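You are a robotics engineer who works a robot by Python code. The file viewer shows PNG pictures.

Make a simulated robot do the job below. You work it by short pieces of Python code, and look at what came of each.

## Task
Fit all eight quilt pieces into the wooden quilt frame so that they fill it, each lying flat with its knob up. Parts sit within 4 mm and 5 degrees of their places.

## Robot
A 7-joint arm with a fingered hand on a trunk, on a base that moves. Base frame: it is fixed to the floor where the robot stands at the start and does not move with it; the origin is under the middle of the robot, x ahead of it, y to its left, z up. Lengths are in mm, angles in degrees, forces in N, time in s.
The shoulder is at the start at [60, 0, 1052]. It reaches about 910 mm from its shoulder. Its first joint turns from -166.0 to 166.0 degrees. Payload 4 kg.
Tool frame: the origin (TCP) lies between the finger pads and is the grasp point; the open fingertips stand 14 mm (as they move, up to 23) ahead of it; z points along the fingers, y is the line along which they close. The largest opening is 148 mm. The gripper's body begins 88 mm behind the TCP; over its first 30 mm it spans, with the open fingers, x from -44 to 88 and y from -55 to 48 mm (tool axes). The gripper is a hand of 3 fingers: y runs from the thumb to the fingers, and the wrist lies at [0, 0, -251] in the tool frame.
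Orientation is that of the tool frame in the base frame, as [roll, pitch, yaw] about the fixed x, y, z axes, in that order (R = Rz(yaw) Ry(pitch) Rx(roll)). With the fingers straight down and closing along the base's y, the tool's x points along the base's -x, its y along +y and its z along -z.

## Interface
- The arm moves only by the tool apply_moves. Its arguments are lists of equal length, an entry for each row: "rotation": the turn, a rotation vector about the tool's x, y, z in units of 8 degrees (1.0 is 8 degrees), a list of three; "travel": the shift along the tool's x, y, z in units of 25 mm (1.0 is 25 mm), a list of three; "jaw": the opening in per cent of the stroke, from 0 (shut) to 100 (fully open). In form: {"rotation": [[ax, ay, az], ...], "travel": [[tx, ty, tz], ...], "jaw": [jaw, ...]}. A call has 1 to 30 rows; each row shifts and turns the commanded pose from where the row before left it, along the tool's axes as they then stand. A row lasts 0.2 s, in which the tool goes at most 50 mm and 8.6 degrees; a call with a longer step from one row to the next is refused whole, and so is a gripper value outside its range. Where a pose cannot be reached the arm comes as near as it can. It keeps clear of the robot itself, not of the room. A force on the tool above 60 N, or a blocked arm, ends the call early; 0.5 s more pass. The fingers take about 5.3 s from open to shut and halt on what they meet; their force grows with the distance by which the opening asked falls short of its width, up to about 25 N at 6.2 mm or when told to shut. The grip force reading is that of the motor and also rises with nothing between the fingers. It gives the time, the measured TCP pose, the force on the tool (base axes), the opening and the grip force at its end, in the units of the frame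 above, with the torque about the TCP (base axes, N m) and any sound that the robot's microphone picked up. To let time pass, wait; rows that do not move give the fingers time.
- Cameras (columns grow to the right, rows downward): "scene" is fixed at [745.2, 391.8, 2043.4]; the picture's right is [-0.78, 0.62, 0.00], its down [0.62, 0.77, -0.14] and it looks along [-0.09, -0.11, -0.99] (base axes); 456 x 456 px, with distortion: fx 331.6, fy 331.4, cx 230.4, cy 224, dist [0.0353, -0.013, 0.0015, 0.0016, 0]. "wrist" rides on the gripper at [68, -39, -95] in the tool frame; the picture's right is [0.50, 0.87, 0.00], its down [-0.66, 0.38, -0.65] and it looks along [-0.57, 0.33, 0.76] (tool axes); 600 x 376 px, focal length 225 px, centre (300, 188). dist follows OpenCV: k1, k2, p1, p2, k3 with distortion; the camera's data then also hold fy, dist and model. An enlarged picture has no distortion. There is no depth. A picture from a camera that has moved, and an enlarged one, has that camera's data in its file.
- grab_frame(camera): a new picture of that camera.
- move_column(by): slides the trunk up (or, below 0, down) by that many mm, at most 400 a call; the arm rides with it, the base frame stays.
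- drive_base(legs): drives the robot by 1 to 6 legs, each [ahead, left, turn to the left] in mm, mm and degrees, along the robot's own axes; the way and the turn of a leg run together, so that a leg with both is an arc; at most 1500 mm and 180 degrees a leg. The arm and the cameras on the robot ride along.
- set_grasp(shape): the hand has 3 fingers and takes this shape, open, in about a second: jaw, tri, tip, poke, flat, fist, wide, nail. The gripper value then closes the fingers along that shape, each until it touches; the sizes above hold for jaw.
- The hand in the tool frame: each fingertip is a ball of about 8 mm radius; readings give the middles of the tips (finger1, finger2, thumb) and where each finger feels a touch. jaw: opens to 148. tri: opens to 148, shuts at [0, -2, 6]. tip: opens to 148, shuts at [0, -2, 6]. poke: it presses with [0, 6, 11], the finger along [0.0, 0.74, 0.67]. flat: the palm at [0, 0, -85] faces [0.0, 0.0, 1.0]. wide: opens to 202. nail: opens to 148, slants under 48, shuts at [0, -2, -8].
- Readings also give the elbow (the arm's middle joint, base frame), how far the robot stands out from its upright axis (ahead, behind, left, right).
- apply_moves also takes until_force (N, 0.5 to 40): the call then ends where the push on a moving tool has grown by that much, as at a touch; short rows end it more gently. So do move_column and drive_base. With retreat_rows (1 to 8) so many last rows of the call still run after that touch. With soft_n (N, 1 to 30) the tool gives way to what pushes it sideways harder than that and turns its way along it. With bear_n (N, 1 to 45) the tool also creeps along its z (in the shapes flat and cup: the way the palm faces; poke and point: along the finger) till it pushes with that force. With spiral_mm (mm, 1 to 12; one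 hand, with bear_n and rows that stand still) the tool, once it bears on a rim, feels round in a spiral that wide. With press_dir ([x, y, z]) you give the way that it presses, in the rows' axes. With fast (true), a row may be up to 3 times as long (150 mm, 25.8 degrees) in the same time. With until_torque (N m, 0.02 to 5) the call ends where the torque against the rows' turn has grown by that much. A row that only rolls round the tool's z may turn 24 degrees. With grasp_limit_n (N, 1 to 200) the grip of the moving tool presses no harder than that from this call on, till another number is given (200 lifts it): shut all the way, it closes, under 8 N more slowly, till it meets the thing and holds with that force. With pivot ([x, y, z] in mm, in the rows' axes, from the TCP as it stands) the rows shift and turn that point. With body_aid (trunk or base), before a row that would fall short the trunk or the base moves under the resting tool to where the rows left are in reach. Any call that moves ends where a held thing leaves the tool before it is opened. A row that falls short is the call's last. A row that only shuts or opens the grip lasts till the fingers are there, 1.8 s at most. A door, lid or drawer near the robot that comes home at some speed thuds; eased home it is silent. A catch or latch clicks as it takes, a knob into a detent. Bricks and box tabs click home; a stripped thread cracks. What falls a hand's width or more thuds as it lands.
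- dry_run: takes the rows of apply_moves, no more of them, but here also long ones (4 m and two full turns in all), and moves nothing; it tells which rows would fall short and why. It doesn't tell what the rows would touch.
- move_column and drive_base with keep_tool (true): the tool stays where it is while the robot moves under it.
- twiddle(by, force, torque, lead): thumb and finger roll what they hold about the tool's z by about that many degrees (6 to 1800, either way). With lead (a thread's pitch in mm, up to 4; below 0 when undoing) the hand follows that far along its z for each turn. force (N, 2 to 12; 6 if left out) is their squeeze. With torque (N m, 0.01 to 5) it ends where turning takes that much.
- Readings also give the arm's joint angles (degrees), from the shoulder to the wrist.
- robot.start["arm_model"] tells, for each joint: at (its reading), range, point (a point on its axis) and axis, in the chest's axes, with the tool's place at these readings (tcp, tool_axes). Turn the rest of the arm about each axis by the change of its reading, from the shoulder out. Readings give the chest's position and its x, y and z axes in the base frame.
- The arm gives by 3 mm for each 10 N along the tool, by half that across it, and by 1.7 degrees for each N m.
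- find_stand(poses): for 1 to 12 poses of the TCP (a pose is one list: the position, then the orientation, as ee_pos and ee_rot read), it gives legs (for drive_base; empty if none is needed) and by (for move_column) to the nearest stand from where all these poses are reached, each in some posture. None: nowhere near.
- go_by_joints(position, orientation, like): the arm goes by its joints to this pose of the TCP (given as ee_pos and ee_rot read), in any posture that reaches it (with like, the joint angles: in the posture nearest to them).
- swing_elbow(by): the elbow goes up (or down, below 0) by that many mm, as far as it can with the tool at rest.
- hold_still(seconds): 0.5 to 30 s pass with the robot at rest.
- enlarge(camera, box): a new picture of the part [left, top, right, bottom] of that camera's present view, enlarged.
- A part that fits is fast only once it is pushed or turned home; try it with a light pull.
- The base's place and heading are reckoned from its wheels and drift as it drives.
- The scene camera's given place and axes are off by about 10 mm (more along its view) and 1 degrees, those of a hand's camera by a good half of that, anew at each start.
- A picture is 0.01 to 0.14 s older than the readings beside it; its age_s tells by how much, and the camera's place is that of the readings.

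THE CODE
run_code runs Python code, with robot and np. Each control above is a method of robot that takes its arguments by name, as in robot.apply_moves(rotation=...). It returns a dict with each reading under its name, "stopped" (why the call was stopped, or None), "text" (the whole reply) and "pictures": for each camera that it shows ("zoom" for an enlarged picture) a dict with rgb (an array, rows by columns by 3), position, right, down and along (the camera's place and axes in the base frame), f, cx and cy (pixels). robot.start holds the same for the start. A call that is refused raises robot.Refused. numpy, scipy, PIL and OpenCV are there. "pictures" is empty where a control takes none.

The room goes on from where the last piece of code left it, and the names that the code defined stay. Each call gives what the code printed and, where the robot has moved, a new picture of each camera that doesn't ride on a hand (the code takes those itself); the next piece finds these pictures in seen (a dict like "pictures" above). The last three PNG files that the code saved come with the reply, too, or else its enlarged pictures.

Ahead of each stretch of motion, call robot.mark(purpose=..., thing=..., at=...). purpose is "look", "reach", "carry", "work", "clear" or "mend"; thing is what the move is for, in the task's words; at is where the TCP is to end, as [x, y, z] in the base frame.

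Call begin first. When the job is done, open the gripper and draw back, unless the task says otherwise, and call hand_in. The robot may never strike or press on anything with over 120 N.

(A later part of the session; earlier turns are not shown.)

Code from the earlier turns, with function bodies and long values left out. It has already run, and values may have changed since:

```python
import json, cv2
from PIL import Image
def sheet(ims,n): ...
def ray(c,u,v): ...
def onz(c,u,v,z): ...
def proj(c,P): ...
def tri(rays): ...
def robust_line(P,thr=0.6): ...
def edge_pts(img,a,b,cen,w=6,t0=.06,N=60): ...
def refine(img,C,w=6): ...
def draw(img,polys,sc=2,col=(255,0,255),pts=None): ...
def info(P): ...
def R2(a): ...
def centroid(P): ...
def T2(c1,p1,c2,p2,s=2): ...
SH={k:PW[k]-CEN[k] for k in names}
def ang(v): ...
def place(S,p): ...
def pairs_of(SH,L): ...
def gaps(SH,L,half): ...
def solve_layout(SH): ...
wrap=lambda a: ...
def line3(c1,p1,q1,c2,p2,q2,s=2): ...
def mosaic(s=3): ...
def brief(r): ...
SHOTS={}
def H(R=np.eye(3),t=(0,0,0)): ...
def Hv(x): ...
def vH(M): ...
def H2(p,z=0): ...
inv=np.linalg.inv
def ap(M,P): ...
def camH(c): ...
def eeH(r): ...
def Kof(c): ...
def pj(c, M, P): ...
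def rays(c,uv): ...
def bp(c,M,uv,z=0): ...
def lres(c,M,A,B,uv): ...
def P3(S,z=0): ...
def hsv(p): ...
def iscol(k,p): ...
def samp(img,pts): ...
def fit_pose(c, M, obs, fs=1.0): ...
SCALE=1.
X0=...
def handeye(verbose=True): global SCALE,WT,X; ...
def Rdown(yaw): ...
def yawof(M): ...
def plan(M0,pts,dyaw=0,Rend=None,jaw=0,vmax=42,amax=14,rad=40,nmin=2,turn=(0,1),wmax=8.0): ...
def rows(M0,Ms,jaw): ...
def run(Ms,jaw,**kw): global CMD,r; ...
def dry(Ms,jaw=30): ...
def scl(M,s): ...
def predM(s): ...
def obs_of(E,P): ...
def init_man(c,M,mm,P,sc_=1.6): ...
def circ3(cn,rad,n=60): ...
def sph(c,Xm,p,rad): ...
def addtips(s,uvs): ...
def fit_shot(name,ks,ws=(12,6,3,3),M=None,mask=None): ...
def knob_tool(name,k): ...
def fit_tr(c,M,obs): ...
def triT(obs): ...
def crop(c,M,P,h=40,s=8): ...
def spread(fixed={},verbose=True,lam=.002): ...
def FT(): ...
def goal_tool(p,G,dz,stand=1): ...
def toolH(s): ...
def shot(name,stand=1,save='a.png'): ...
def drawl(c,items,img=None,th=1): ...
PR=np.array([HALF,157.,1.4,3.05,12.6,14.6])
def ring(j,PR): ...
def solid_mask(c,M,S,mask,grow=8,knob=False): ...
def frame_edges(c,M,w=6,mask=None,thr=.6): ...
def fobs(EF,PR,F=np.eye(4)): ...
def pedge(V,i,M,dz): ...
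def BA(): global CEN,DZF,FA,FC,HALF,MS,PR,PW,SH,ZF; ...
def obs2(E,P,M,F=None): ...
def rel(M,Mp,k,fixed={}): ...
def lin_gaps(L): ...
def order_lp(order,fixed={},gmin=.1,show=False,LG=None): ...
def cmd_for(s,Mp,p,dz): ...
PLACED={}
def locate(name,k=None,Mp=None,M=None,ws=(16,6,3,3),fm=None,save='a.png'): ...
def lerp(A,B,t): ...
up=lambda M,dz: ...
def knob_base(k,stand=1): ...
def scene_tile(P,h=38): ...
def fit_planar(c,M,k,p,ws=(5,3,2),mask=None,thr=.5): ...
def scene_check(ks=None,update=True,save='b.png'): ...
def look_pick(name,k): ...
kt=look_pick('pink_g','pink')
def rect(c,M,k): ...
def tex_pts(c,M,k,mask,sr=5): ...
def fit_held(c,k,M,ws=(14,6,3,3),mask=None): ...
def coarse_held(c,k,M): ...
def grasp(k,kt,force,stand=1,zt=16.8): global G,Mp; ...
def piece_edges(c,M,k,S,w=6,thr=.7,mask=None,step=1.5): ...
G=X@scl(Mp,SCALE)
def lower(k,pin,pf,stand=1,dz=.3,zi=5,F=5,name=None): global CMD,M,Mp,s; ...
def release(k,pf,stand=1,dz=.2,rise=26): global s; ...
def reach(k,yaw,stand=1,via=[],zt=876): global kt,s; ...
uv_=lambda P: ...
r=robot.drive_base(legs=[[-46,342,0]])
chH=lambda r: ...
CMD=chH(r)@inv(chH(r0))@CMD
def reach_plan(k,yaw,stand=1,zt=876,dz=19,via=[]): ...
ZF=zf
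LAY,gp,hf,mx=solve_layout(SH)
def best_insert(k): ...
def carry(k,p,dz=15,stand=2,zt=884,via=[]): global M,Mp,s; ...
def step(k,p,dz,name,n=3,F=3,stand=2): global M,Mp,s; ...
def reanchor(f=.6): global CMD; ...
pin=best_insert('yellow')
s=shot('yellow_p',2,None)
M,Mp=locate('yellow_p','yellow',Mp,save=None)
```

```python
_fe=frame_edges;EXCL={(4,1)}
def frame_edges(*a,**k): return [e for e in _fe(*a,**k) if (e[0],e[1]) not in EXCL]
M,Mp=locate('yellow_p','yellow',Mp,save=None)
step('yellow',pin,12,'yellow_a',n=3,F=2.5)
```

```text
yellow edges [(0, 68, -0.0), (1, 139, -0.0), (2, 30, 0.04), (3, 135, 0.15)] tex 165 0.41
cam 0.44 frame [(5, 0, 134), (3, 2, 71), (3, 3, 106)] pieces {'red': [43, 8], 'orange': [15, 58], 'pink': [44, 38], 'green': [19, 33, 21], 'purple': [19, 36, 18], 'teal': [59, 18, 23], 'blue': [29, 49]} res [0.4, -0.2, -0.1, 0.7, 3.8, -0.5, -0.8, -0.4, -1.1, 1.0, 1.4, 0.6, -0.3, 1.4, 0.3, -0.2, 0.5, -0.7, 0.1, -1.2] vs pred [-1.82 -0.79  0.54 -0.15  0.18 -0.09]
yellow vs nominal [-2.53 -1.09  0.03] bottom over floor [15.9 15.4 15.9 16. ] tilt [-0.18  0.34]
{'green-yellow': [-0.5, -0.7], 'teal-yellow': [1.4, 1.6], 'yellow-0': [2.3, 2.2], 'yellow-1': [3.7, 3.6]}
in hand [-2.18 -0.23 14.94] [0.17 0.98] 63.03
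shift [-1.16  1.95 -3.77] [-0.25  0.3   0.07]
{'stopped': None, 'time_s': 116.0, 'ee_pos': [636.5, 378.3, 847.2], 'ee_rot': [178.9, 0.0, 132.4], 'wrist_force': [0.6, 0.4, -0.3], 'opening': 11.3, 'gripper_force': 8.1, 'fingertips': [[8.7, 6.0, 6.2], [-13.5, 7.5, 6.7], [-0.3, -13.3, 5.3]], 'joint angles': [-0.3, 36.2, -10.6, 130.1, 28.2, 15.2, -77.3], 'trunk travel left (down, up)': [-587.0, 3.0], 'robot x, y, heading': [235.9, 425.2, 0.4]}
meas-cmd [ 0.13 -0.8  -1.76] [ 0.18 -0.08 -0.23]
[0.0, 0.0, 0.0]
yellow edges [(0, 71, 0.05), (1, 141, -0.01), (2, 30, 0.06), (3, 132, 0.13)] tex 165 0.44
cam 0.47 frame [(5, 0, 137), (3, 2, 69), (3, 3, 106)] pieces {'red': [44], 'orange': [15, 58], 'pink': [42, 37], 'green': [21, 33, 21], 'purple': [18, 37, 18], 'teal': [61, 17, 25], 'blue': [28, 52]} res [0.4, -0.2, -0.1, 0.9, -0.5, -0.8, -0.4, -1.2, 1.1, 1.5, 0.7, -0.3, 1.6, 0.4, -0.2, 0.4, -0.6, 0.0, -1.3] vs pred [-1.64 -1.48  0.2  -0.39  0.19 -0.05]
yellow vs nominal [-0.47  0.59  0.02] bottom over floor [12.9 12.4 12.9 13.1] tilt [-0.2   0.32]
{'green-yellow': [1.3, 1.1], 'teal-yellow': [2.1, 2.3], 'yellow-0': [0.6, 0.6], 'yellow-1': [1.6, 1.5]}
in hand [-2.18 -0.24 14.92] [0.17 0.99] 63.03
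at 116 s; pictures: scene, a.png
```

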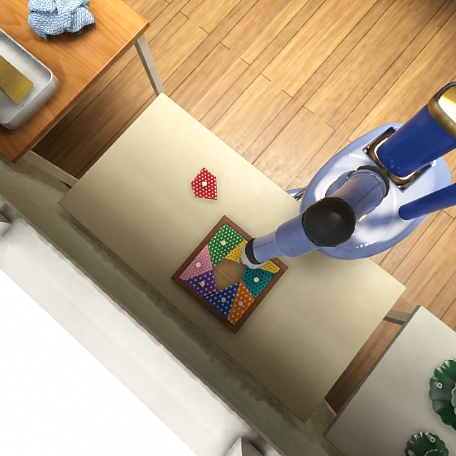

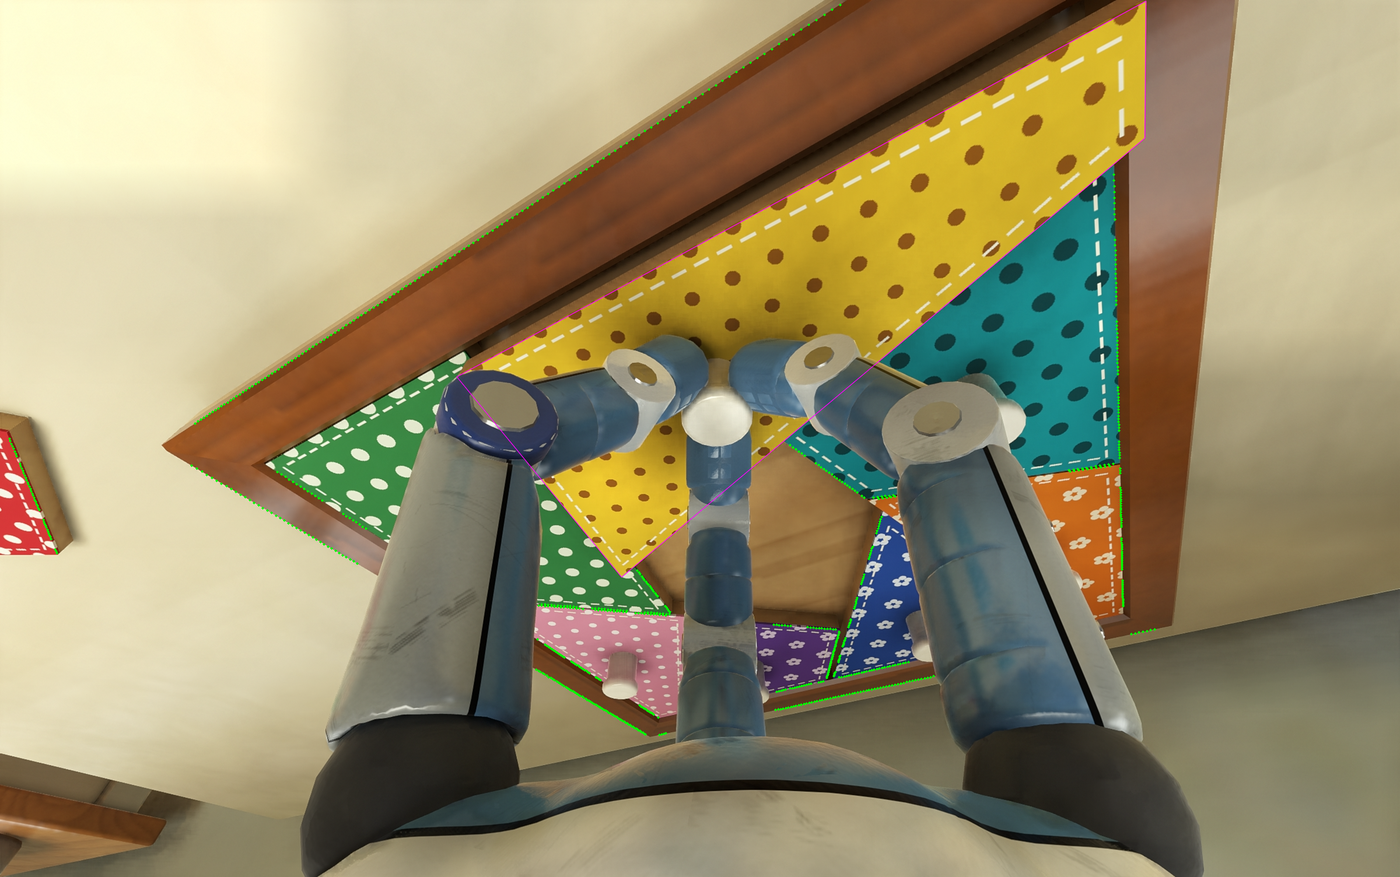

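```python
for ex in ({(4,1),(5,0)},{(5,0)}):
    EXCL=ex;M,Mp=locate('yellow_a','yellow',Mp,save=None)
c=s['cam'];im=drawl(c,[(M@FT(),ring(j,PR),(0,255,0)) for j in (1,2,4,5)])
Image.fromarray(np.hstack([cv2.resize(im[100:400,1000:1400],None,fx=2,fy=2,interpolation=cv2.INTER_CUBIC),cv2.resize(im[100:400,1800:2200],None,fx=2,fy=2,interpolation=cv2.INTER_CUBIC)])).save('a.png')
```

```text
yellow edges [(0, 71, 0.05), (1, 141, -0.01), (2, 30, 0.06), (3, 132, 0.13)] tex 165 0.44
cam 0.15 frame [(3, 2, 71), (3, 3, 105)] pieces {'red': [45, 9], 'orange': [8, 14, 58], 'pink': [40, 37], 'green': [27, 21, 34, 22], 'purple': [17, 37, 18], 'teal': [61, 18, 18], 'blue': [28, 53]} res [-0.0, -0.0, -0.0, -0.2, -0.8, 0.2, 0.2, -0.1, 0.1, -0.6, -0.7, 0.2, 0.4, -0.1, -0.1, 0.1, 0.0, -0.4, -0.1, 0.1, 0.6] vs pred [-1.89 -0.08  0.52 -0.2   0.06 -0.01]
yellow vs nominal [-0.03 -0.71 -0.02] bottom over floor [12.8 12.4 12.3 12.4] tilt [0.01 0.23]
{'green-yellow': [1.9, 1.6], 'teal-yellow': [0.7, 0.8], 'yellow-0': [1.8, 1.9], 'yellow-1': [1.2, 1.0]}
in hand [-2.18 -0.24 14.92] [0.17 0.99] 63.03
yellow edges [(0, 71, 0.05), (1, 141, -0.01), (2, 30, 0.06), (3, 132, 0.13)] tex 165 0.44
cam 0.27 frame [(1, 0, 56), (4, 1, 151), (3, 2, 71), (3, 3, 105)] pieces {'red': [45, 9], 'orange': [8, 14, 58], 'pink': [41, 37], 'green': [26, 21, 34, 21], 'purple': [17, 36, 18], 'teal': [61, 18, 19], 'blue': [28, 52]} res [1.1, -0.5, 0.0, -0.1, 0.1, -0.1, -0.7, -0.3, 0.5, -0.2, -0.1, -1.1, -0.6, 0.3, 0.6, -0.2, 0.1, 0.1, 0.7, 0.2, 0.1, 0.2, 0.3] vs pred [-1.87 -0.17  0.63 -0.21  0.03 -0.01]
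yellow vs nominal [-0.06 -0.63 -0.02] bottom over floor [12.7 12.3 12.2 12.3] tilt [0.03 0.25]
{'green-yellow': [1.9, 1.6], 'teal-yellow': [0.8, 0.9], 'yellow-0': [1.8, 1.9], 'yellow-1': [1.2, 1.1]}
in hand [-2.18 -0.24 14.92] [0.17 0.99] 63.03
at 116 s; pictures: a.png
```

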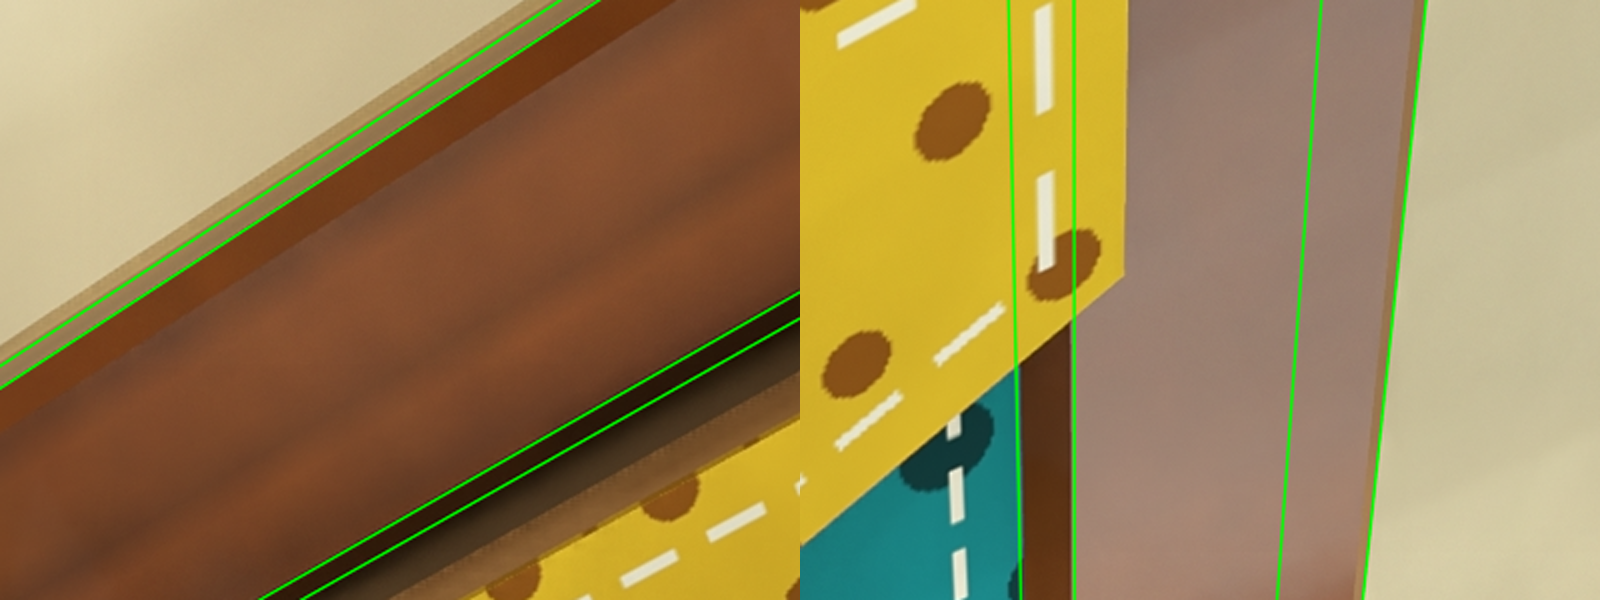

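```python
EXCL={(5,0),(1,0)}
step('yellow',pin,5.5,'yellow_b',n=4,F=2.5)
```

```text
shift [-0.29 -0.38 -6.89] [-0.02  0.26  0.12]
{'stopped': None, 'time_s': 117.2, 'ee_pos': [636.7, 378.6, 840.9], 'ee_rot': [179.2, -0.3, 132.7], 'wrist_force': [-0.1, -0.8, -1.5], 'opening': 11.3, 'gripper_force': 8.0, 'fingertips': [[8.7, 6.0, 6.2], [-13.5, 7.5, 6.7], [-0.3, -13.3, 5.3]], 'joint angles': [-0.1, 37.6, -10.1, 129.4, 28.2, 14.8, -77.4], 'trunk travel left (down, up)': [-587.0, 3.0], 'robot x, y, heading': [235.9, 425.2, 0.4]}
meas-cmd [ 0.62 -0.12 -1.17] [ 0.22  0.09 -0.05]
[0.02, 0.02, -0.02]
yellow edges [(0, 71, -0.03), (1, 141, 0.01), (2, 30, 0.0), (3, 135, 0.17)] tex 166 0.44
cam 0.23 frame [(4, 1, 139), (3, 2, 66), (3, 3, 100)] pieces {'red': [29], 'orange': [15, 58], 'pink': [40, 35], 'green': [27, 24, 32, 23], 'purple': [16, 36, 18], 'teal': [65, 16, 22], 'blue': [28, 52]} res [-0.3, 0.0, -0.2, 0.0, 0.1, 0.8, -0.1, 0.1, -0.2, -0.8, 0.1, 0.6, -0.2, -0.1, 0.0, 0.7, -0.1, 0.1, 0.2, 0.4] vs pred [-1.74  0.57  0.63 -0.08  0.1  -0.1 ]
yellow vs nominal [ 0.19 -0.93  0.28] bottom over floor [5.1 5.6 5.6 5.4] tilt [ 0.   -0.27]
{'green-yellow': [2.0, 2.3], 'teal-yellow': [0.4, 1.1], 'yellow-0': [2.4, 1.6], 'yellow-1': [1.1, 0.9]}
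in hand [-2.17 -0.25 14.9 ] [0.14 1.05] 63.02
at 117 s; pictures: scene, a.png
```

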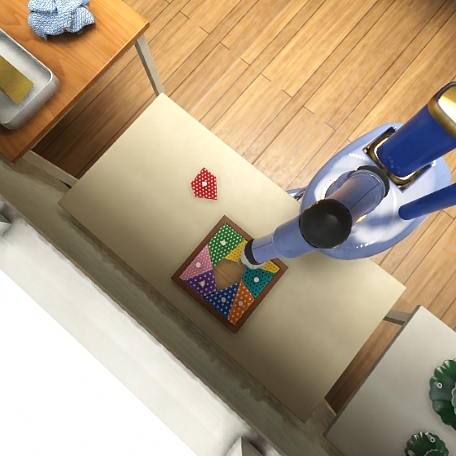

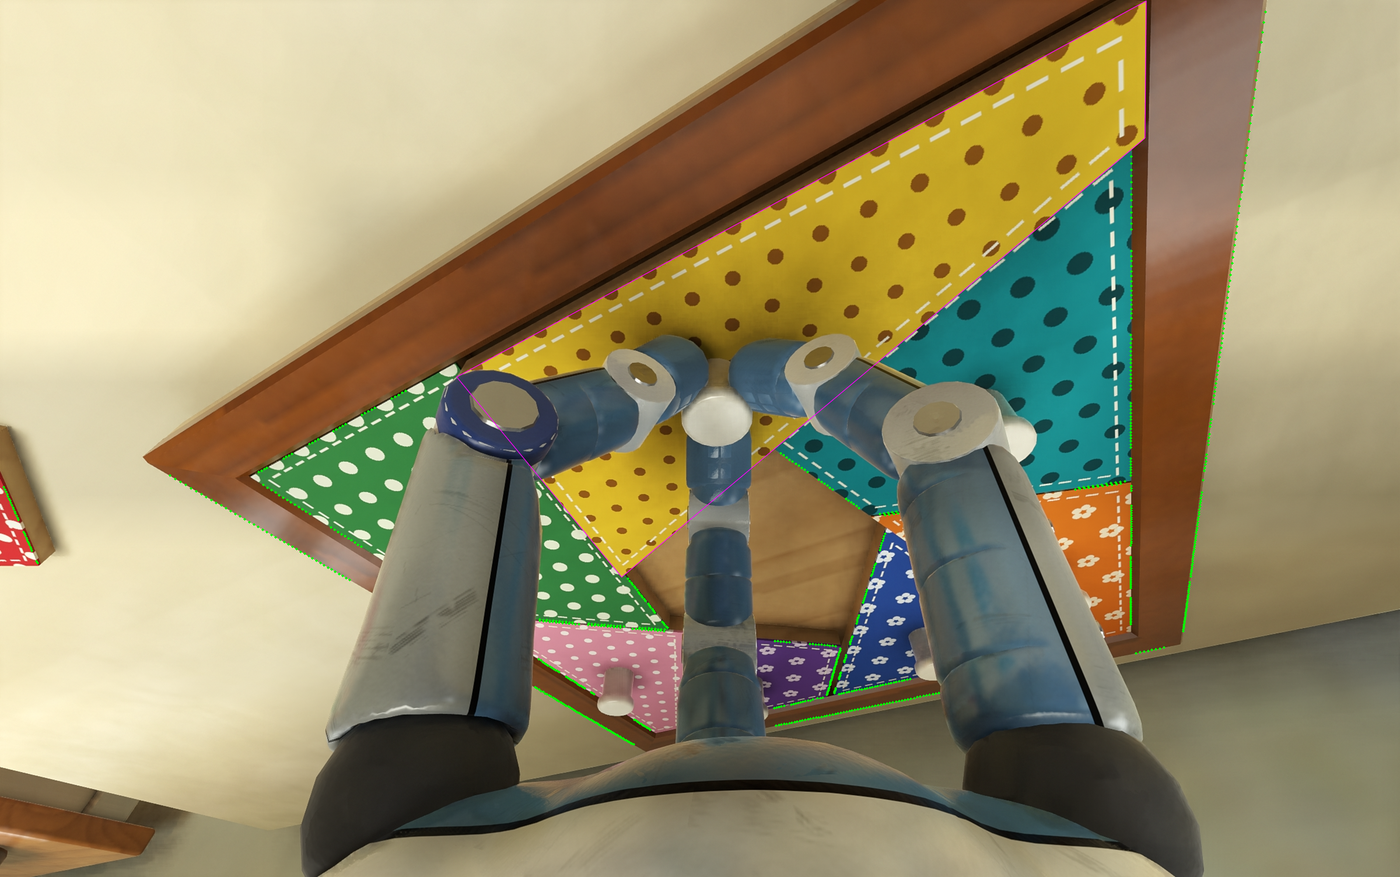

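```python
step('yellow',LAY['yellow']+[.3,.9,0],.3,'yellow_d',n=3,F=4)
```

```text
shift [-1.81 -0.27 -5.1 ] [ 0.06 -0.27 -0.28]
{'stopped': None, 'time_s': 118.3, 'ee_pos': [635.4, 378.6, 835.6], 'ee_rot': [179.2, -0.3, 132.8], 'wrist_force': [0.1, -0.6, -0.3], 'opening': 11.3, 'gripper_force': 8.1, 'fingertips': [[8.7, 6.0, 6.2], [-13.5, 7.5, 6.7], [-0.3, -13.3, 5.3]], 'joint angles': [0.9, 38.3, -9.1, 129.7, 28.5, 13.6, -78.0], 'trunk travel left (down, up)': [-587.0, 3.0], 'robot x, y, heading': [236.0, 425.2, 0.4]}
meas-cmd [ 1.13  0.15 -1.36] [0.16 0.35 0.33]
[-0.01, -0.02, 0.05]
yellow edges [(0, 73, 0.02), (1, 139, -0.02), (2, 30, 0.29), (3, 138, 0.06)] tex 163 0.39
cam 0.24 frame [(4, 1, 95), (3, 2, 59), (3, 3, 91)] pieces {'red': [20], 'orange': [15, 58], 'pink': [39, 35], 'green': [26, 28, 32, 22], 'purple': [17, 37, 17], 'teal': [66, 16, 23, 39], 'blue': [26, 53]} res [-0.4, 0.0, -0.1, -0.0, 0.4, 1.0, -0.1, 0.2, 0.1, -0.9, 0.1, 0.7, -0.1, -0.1, 0.0, 0.5, -0.6, 0.0, -0.6, 0.2, 0.5] vs pred [-1.59  0.55  0.86  0.03  0.16 -0.27]
yellow vs nominal [ 0.38  0.75 -0.27] bottom over floor [0.2 0.1 0.1 0.1] tilt [0.01 0.05]
{'green-yellow': [2.2, 1.5], 'teal-yellow': [2.0, 1.6], 'yellow-0': [0.1, 0.9], 'yellow-1': [0.6, 0.6]}
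in hand [-2.35  0.   14.79] [0.29 0.81] 63.6
at 118 s; pictures: scene, a.png
```

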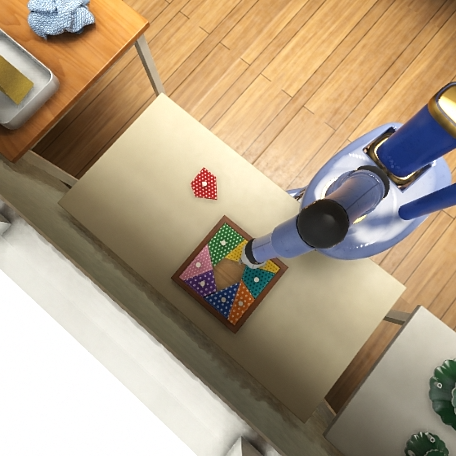

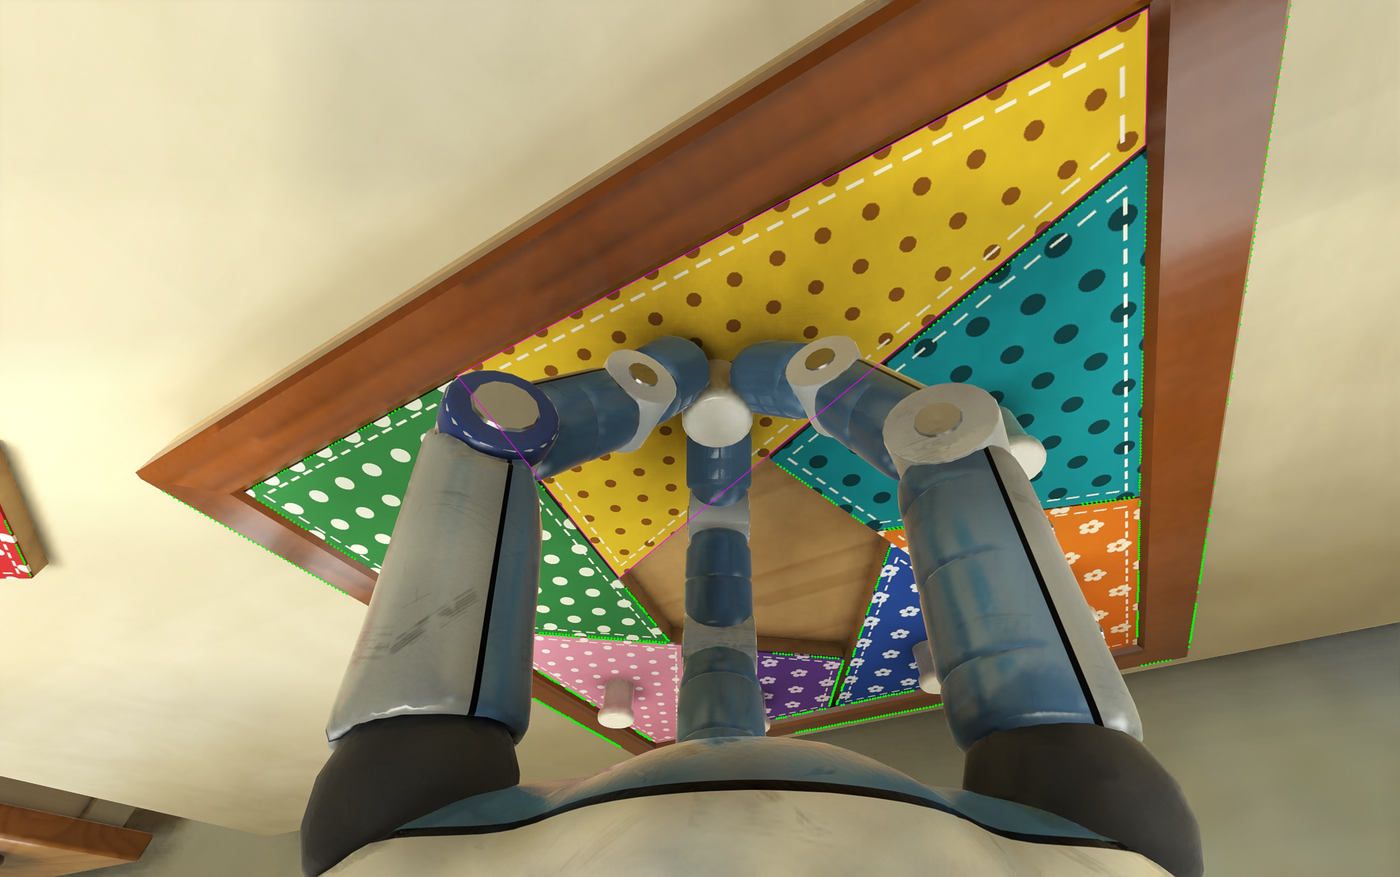

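```python
release('yellow',s['p']+[0,0,.2],2,dz=.1)
assert r.get('touch') is None and r['opening']>40
SHOTS['yellow_p'].pop('M');handeye(False);reanchor();reach('red',132,2);scene_check()
```

```text
{'stopped': None, 'time_s': 121.8, 'ee_pos': [635.4, 378.7, 861.3], 'ee_rot': [179.1, -0.2, 132.7], 'wrist_force': [0.2, 0.3, 0.4], 'opening': 46.6, 'gripper_force': 0.0, 'fingertips': [[26.9, 16.6, 6.2], [-27.9, 16.2, 6.5], [0.2, -32.3, 5.5]], 'joint angles': [-3.0, 34.1, -13.6, 130.5, 28.4, 17.9, -77.6], 'trunk travel left (down, up)': [-587.0, 3.0], 'robot x, y, heading': [236.0, 425.2, 0.4]}
meas-cmd [ 1.12  0.26 -1.6 ] [0.16 0.19 0.13]
None
cam 0.14 frame [(4, 1, 143), (3, 2, 28), (3, 3, 57)] pieces {'red': [8, 44, 18], 'pink': [13, 14], 'green': [8, 13], 'purple': [36], 'teal': [43], 'blue': [22, 42]} res [-0.0, 0.0, -0.1, 0.2, -0.0, 0.1, -0.1, -0.0, -0.3, 0.2, -0.0, 0.6, 0.2, 0.5] vs pred [-2.08  0.36  0.81  0.01  0.12 -0.18]
yellow vs nominal [ 0.31  0.59 -0.35] err 0.09 bias -0.36 [(0, 24), (1, 130), (2, 27), (3, 69)]
[601.2  50.6 827.6] -1 15
{'stopped': None, 'time_s': 125.3, 'ee_pos': [600.7, 49.3, 827.4], 'ee_rot': [179.8, -0.1, 132.2], 'wrist_force': [-0.5, 0.4, 0.6], 'opening': 37.1, 'gripper_force': 0.0, 'fingertips': [[24.5, 14.6, 6.3], [-22.8, 13.0, 5.6], [-0.3, -27.3, 5.9]], 'joint angles': [40.6, 52.2, -15.1, 97.6, 22.4, 33.3, -110.6], 'trunk travel left (down, up)': [-587.0, 3.0], 'robot x, y, heading': [235.9, 425.2, 0.4]}
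meas-cmd [-0.51 -1.34 -0.24] [ 0.21 -0.08  0.2 ]
None
red 0.54 [(0, 42), (1, 88), (2, 41), (3, 17), (4, 38)] knob in tool [ 0.68  1.37 18.01]
orange vs nominal [ 0.91 -0.8  -0.05] err 0.08 bias 0.07 [(0, 144), (1, 89), (2, 110), (3, 26)]
pink vs nominal [-1.07 -0.35  0.04] err 0.08 bias 0.05 [(0, 109), (1, 21), (2, 164), (3, 102)]
green vs nominal [-0.95  0.2   0.06] err 0.1 bias 0.01 [(0, 58), (1, 153), (2, 89), (3, 97)]
purple vs nominal [-2.19 -0.92 -0.02] err 0.11 bias 0.17 [(0, 72), (1, 55), (2, 92), (3, 107)]
teal vs nominal [ 0.88 -0.3  -0.06] err 0.11 bias -0.14 [(0, 99), (1, 82), (2, 50), (3, 101)]
blue vs nominal [ 1.45 -0.93 -0.02] err 0.07 bias 0.34 [(0, 134), (1, 143), (2, 94)]
yellow vs nominal [ 0.28  0.68 -0.34] err 0.06 bias -0.15 [(0, 106), (1, 135), (2, 24), (3, 202)]
{'orange-teal': [1.1, 1.1], 'green-pink': [1.1, 1.2], 'green-yellow': [2.0, 1.3], 'pink-purple': [0.0, -0.2], 'teal-yellow': [1.8, 1.4], 'blue-orange': [0.2, 0.0], 'blue-purple': [3.8, 3.9], 'green-0': [0.9, 0.8], 'yellow-0': [0.1, 1.1], 'yellow-1': [0.7, 0.7], 'teal-1': [0.2, 0.4], 'orange-1': [0.1, 0.2], 'orange-2': [0.3, 0.4], 'blue-2': [0.1, 0.2], 'purple-2': [0.2, 0.2], 'pink-2': [0.7, 0.8], 'pink-3': [0.0, -0.0], 'green-3': [0.3, 0.1]}
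frame res [(4, 0, 0.0), (4, 1, 0.1), (4, 2, 0.0), (4, 3, 0.1)]
at 125 s; pictures: scene, a.png, b.png
```

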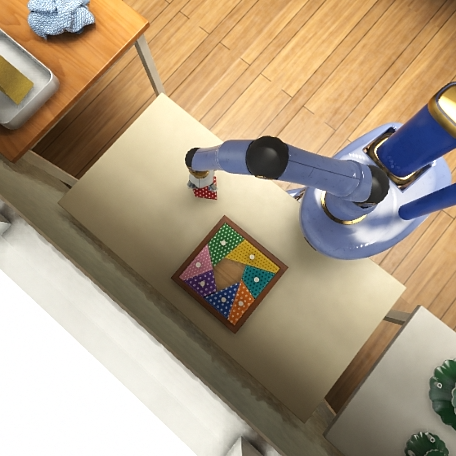

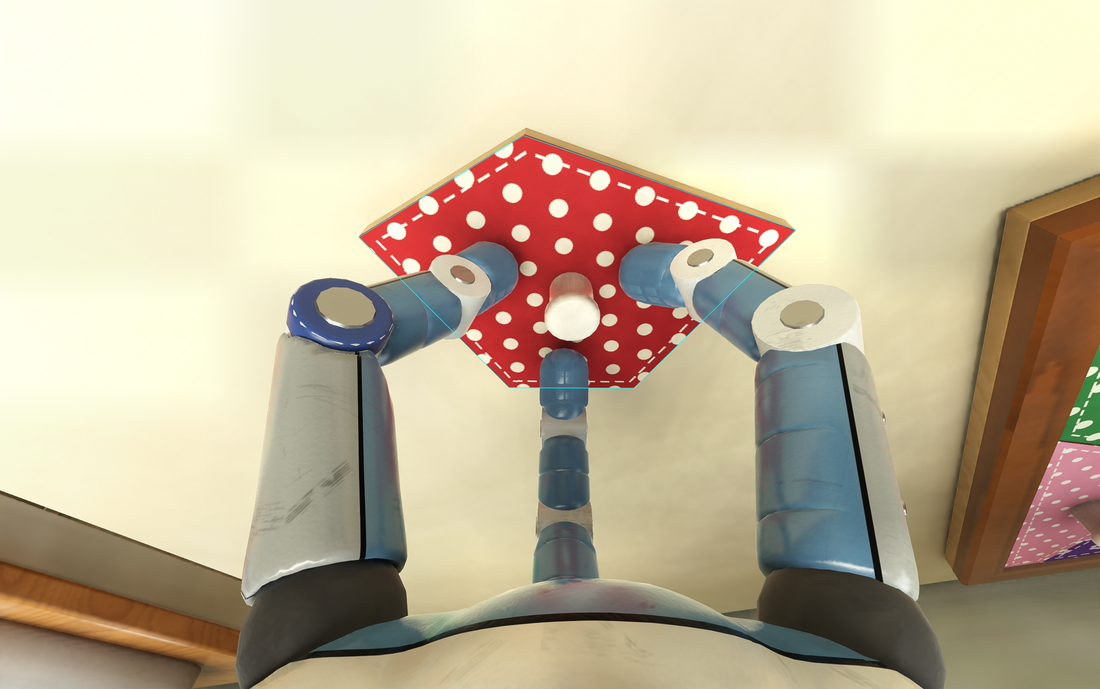

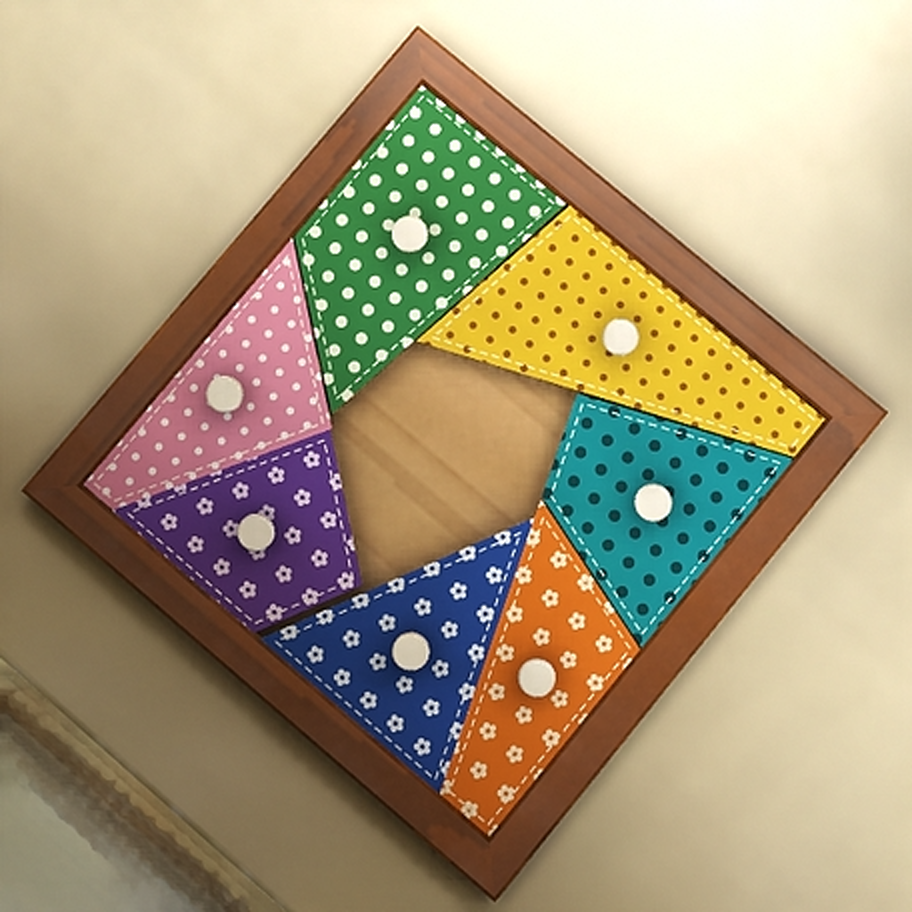

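```python
EXCL={(5,0),(5,1),(5,2),(5,3)}
robot.mark(purpose='reach',thing='red quilt piece',at=up(CMD,-1)[:3,3].tolist())
grasp('red',kt,8,2)
assert r['gripper_force']>4 and np.abs(G[:2,3]).max()<3 and np.abs(np.degrees(G[:2,2])).max()<4
pin=best_insert('red');carry('red',pin,15)
```

```text
{'stopped': None, 'time_s': 126.8, 'ee_pos': [599.5, 50.6, 826.1], 'ee_rot': [179.8, -0.1, 132.2], 'wrist_force': [0.3, -1.1, -0.1], 'opening': 9.8, 'gripper_force': 8.0, 'fingertips': [[12.2, 6.7, 6.0], [-13.1, 6.3, 6.4], [0.7, -10.9, 5.6]], 'joint angles': [40.4, 52.3, -15.0, 97.7, 22.4, 33.1, -110.5], 'trunk travel left (down, up)': [-587.0, 3.0], 'robot x, y, heading': [235.9, 425.2, 0.4]}
meas-cmd [-1.87 -1.91 -0.33] [ 0.21 -0.08  0.2 ]
[[7.3, 5.0, 5.3], [-8.8, 4.8, 5.0], [-0.3, -6.1, 3.9]]
coarse (1.0, 15)
red edges [(0, 54, -0.04), (1, 125, 0.18), (2, 54, 0.04), (3, 13, 0.34), (4, 37, 0.17)] tex 59 0.33
in hand [-0.53  1.68 15.58] [0.15 1.78] 131.51
insert [ 0.08 -0.26 -0.02] {('green', 'red'): [1.7, 1.7], ('red', 'teal'): [1.3, 1.6], ('red', 'yellow'): [2.0, 1.5], ('pink', 'red'): [1.5, 1.4], ('purple', 'red'): [2.6, 2.5], ('blue', 'red'): [2.1, 2.3]}
[739.2 368.  851.2] -70.4
19 every row is in reach
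fingertips at the last pose, as now bent (base frame): [[751.0, 375.0, 845.0], [739.0, 353.0, 845.0], [729.0, 373.0, 845.0]]
{'stopped': None, 'time_s': 130.9, 'ee_pos': [738.7, 367.2, 850.6], 'ee_rot': [178.0, -0.3, 61.8], 'wrist_force': [0.3, -0.7, -1.8], 'opening': 10.7, 'gripper_force': 7.4, 'fingertips': [[10.7, 7.4, 6.1], [-13.1, 6.3, 6.4], [-0.3, -10.8, 5.0]], 'joint angles': [-17.0, 48.3, -31.3, 109.2, 44.4, 33.0, -14.8], 'trunk travel left (down, up)': [-587.0, 3.0], 'robot x, y, heading': [235.9, 425.2, 0.4]}
meas-cmd [-0.54 -0.79 -0.65] [ 0.04 -0.24  0.2 ]
red edges [(0, 64, 0.03), (1, 124, 0.16), (2, 52, 0.12), (3, 14, 0.32), (4, 38, 0.08)] tex 56 0.3
cam 0.26 frame [(3, 0, 83), (3, 2, 105), (3, 3, 82)] pieces {'orange': [34, 19], 'pink': [18, 22], 'green': [14, 36], 'purple': [36, 39, 18], 'teal': [21, 30, 38], 'blue': [34, 47, 65], 'yellow': [12, 54, 41]} res [0.1, -0.2, -0.1, -0.3, -0.3, 0.4, -0.2, -0.7, 0.4, 0.3, 0.4, -0.1, -0.6, -0.2, -0.9, -0.1, 0.4, 0.7, -0.4, -0.1, -0.3] vs pred [ 0.92  0.77  0.17 -0.13  0.11 -0.08]
red vs nominal [ 0.11 -1.05 -0.86] bottom over floor [14.5 15.7 16.2 14.5 13.8] tilt [-0.84  0.82]
{'green-red': [2.2, 1.4], 'red-teal': [0.8, 1.8], 'red-yellow': [2.3, 3.1], 'pink-red': [1.3, 1.2], 'purple-red': [2.4, 1.1], 'blue-red': [2.6, 1.5]}
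in hand [-0.6   1.51 15.29] [-0.85  1.86] 132.53
at 131 s; pictures: scene, a.png
```

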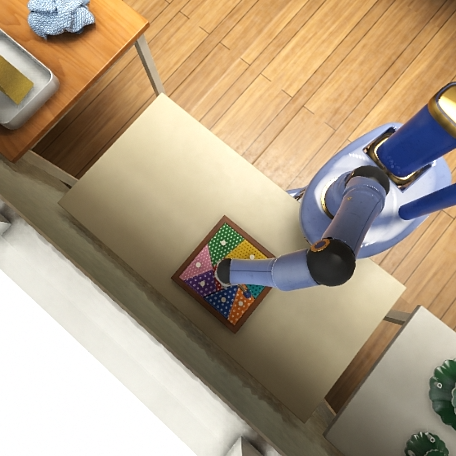

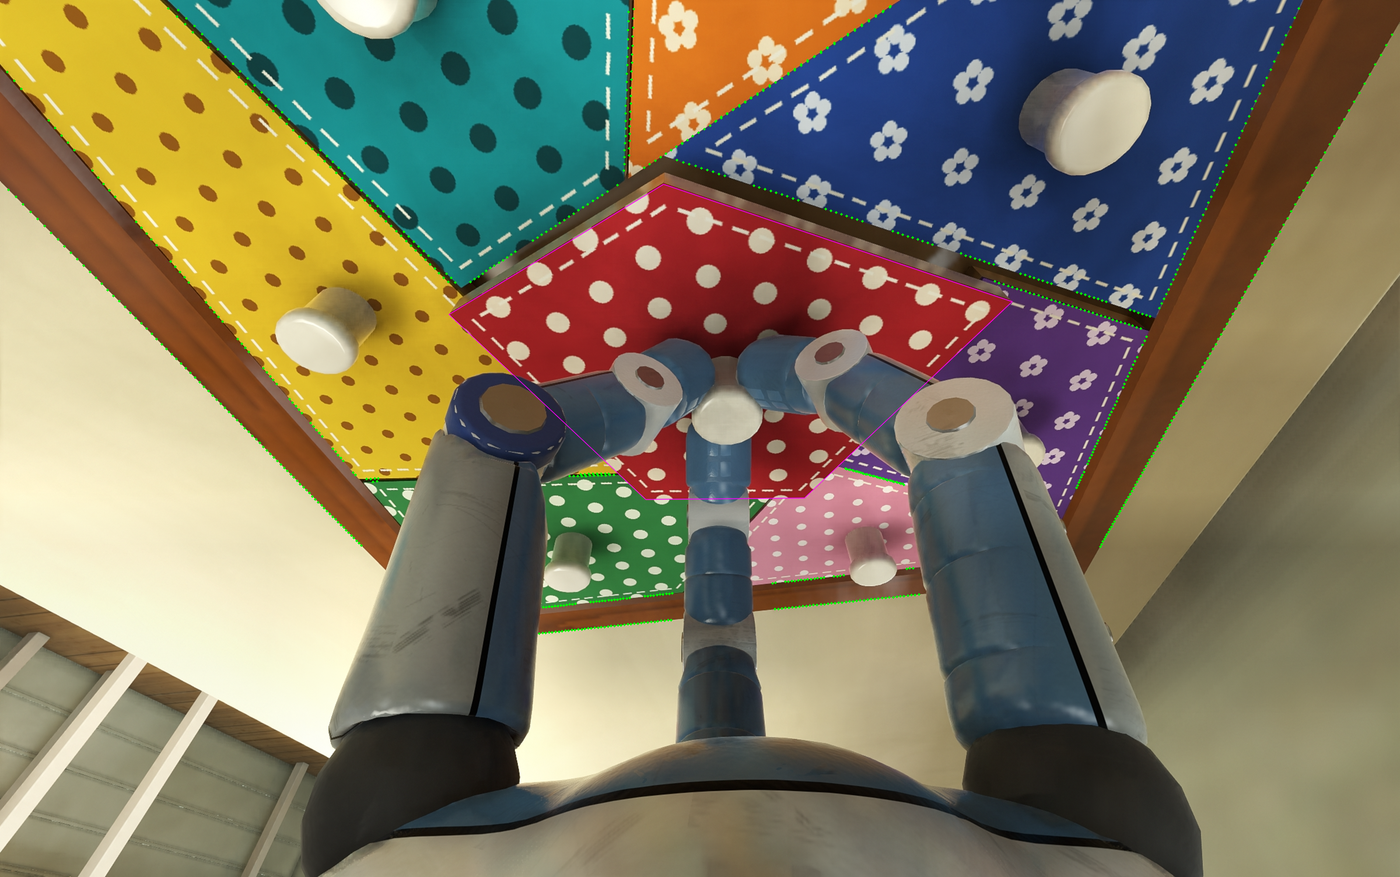

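```python
step('red',pin+[0,-.2,-.1],5,'red_b',n=5,F=2.5)
```

```text
shift [-0.44  0.09 -9.99] [-0.98  0.63  0.75]
{'stopped': None, 'time_s': 132.2, 'ee_pos': [739.5, 369.0, 840.9], 'ee_rot': [178.4, 1.0, 62.3], 'wrist_force': [0.1, -0.7, -0.5], 'opening': 10.5, 'gripper_force': 7.4, 'fingertips': [[10.7, 7.4, 6.1], [-13.1, 6.3, 6.4], [-0.1, -10.7, 6.2]], 'joint angles': [-17.5, 50.2, -31.4, 108.3, 43.9, 32.8, -13.9], 'trunk travel left (down, up)': [-587.0, 3.0], 'robot x, y, heading': [235.9, 425.2, 0.4]}
meas-cmd [ 0.7   0.91 -0.36] [ 0.07  0.09 -0.05]
[-0.03, 0.02, 0.0]
red edges [(0, 64, 0.05), (1, 125, 0.16), (2, 53, 0.17), (3, 12, 0.11), (4, 42, 0.07)] tex 61 0.28
cam 0.28 frame [(3, 0, 80), (3, 2, 97), (3, 3, 82)] pieces {'orange': [34, 19], 'pink': [22, 22], 'green': [24, 35], 'purple': [36, 41, 21], 'teal': [21, 8, 37], 'blue': [34, 48, 66], 'yellow': [24, 50, 40]} res [0.0, -0.2, -0.1, -0.3, -0.4, 0.4, -0.2, -0.7, 0.4, 0.3, 0.4, -0.2, -0.7, -1.0, -0.8, -0.2, 0.3, 0.7, -0.4, -0.1, -0.4] vs pred [ 0.19  0.74  0.31 -0.03  0.03  0.13]
red vs nominal [-0.33 -0.47 -1.06] bottom over floor [3.9 3.8 5.1 6.1 5.6] tilt [1.12 0.36]
{'green-red': [1.8, 0.8], 'red-teal': [0.8, 2.1], 'red-yellow': [1.5, 2.6], 'pink-red': [1.6, 1.5], 'purple-red': [2.6, 1.1], 'blue-red': [3.5, 2.0]}
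in hand [-0.63  1.47 15.27] [-0.33  0.69] 133.12
at 132 s; pictures: scene, a.png
```

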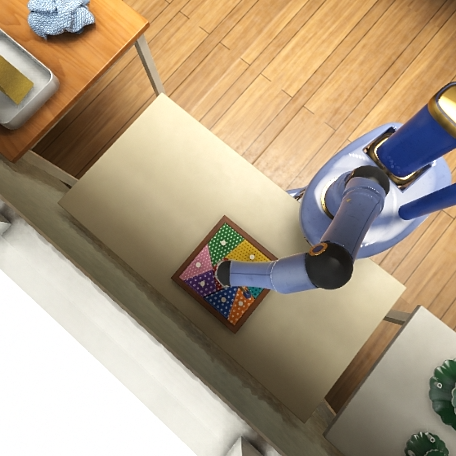

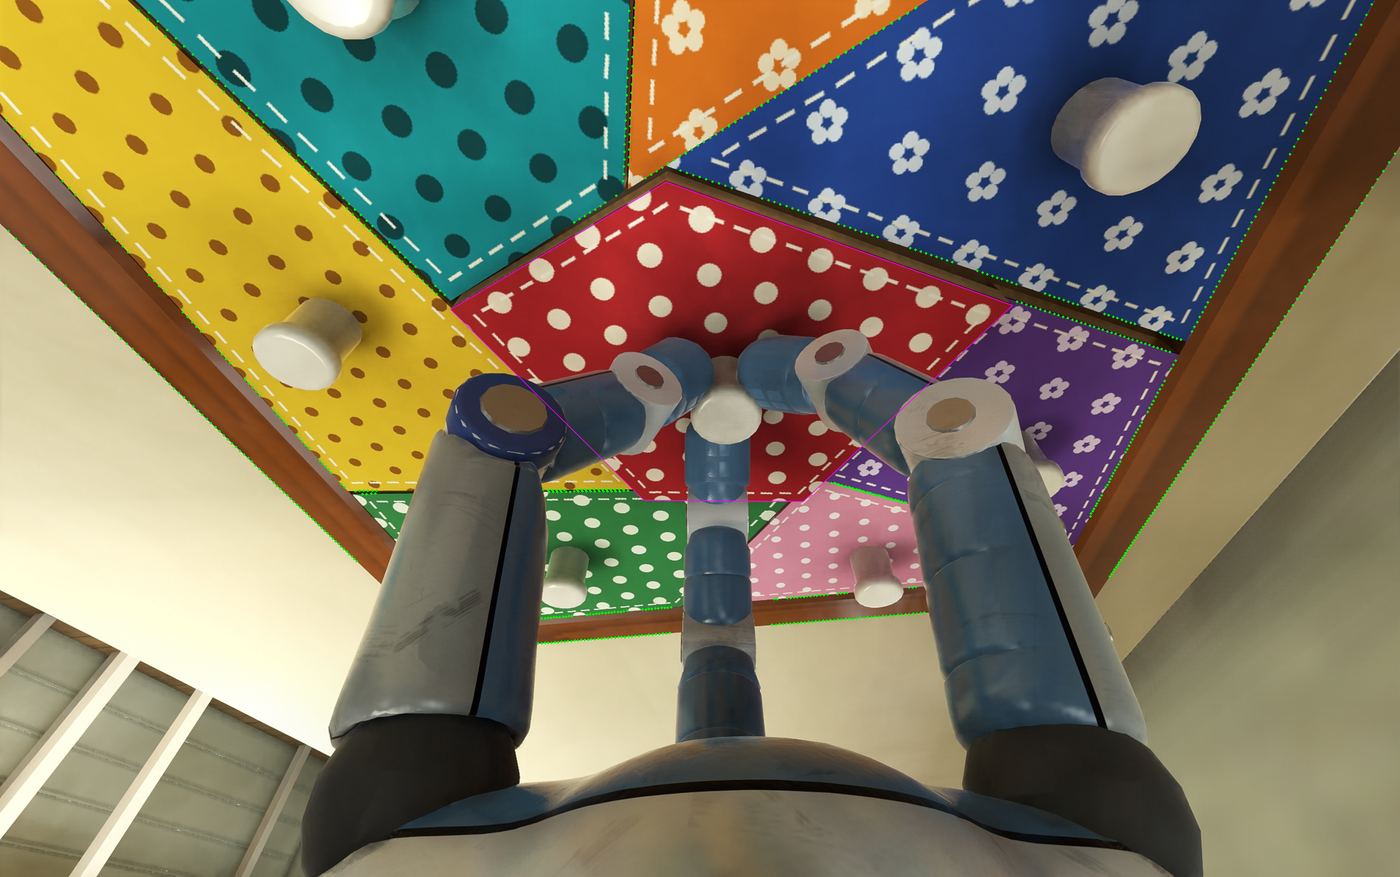

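```python
step('red',pin,.4,'red_d',n=3,F=4)
P_=inv(M@FT())@Mp;hz=(ap(P_,P3(SH['red']))[:,2]-ZF)*SCALE-8
assert hz.max()<2.5
release('red',s['p'],2,dz=.2)
```

```text
shift [-0.15  0.05 -4.46] [1.02 0.59 1.03]
{'stopped': None, 'time_s': 133.2, 'ee_pos': [737.4, 367.7, 838.1], 'ee_rot': [179.3, 0.4, 63.2], 'wrist_force': [0.7, 1.2, -1.3], 'opening': 10.4, 'gripper_force': 8.2, 'fingertips': [[10.7, 7.4, 6.1], [-13.1, 6.3, 6.4], [-0.1, -10.7, 6.2]], 'joint angles': [-16.0, 50.6, -30.3, 107.7, 44.0, 33.3, -15.6], 'trunk travel left (down, up)': [-587.0, 3.0], 'robot x, y, heading': [236.0, 425.2, 0.4]}
meas-cmd [-1.25 -0.43  1.3 ] [-0.01  0.03 -0.19]
[-0.05, 0.0, 0.02]
red edges [(0, 64, 0.01), (1, 125, 0.17), (2, 52, 0.07), (3, 13, 0.85), (4, 42, 0.07)] tex 61 0.36
cam 0.26 frame [(3, 0, 81), (3, 2, 93), (3, 3, 80)] pieces {'orange': [31, 19], 'pink': [25, 24, 11], 'green': [26, 8, 34], 'purple': [16, 37, 41, 23], 'teal': [21, 36], 'blue': [35, 48, 65], 'yellow': [26, 50, 39]} res [0.0, -0.2, -0.1, -0.4, -0.3, 0.4, -0.2, 0.1, -0.6, 0.6, 0.4, -0.3, 0.3, 0.3, -0.1, -0.9, -0.9, -0.0, 0.3, 0.7, -0.4, -0.1, -0.4] vs pred [-0.07  0.86  0.23 -0.06  0.04  0.11]
red vs nominal [-0.34  0.6  -0.04] bottom over floor [0.9 0.9 1.1 1.2 1.1] tilt [0.12 0.07]
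{'green-red': [1.1, 1.1], 'red-teal': [1.4, 1.7], 'red-yellow': [1.1, 0.6], 'pink-red': [1.9, 1.9], 'purple-red': [3.0, 3.0], 'blue-red': [2.9, 3.0]}
in hand [-0.62  1.47 15.2 ] [-0.28  0.63] 133.13
{'stopped': None, 'time_s': 136.7, 'ee_pos': [737.1, 366.5, 862.2], 'ee_rot': [179.2, 0.2, 63.2], 'wrist_force': [-0.4, 0.4, -1.1], 'opening': 48.0, 'gripper_force': 0.1, 'fingertips': [[26.9, 16.2, 5.0], [-27.0, 16.2, 5.9], [-0.1, -30.6, 5.9]], 'joint angles': [-17.5, 47.4, -32.5, 108.6, 41.6, 35.6, -13.9], 'trunk travel left (down, up)': [-587.0, 3.0], 'robot x, y, heading': [236.0, 425.2, 0.4]}
meas-cmd [-1.57 -1.6   0.22] [ 0.07 -0.19 -0.19]
None
cam 0.24 frame [(3, 0, 70), (3, 2, 81), (3, 3, 34)] pieces {'orange': [27, 17], 'green': [14], 'purple': [36, 10], 'teal': [18, 33], 'blue': [33, 48, 22], 'yellow': [46, 38]} res [0.0, -0.2, -0.1, -0.3, -0.4, 0.4, 0.2, 0.3, -0.7, -0.7, -0.1, 0.4, 0.9, -0.2, -0.6] vs pred [-0.32  0.33  0.31 -0.15  0.    0.09]
red vs nominal [-0.5   0.6  -0.38] err 0.09 bias -0.2 [(0, 55), (1, 110), (2, 14), (4, 20)]
at 137 s; pictures: scene, a.png
```

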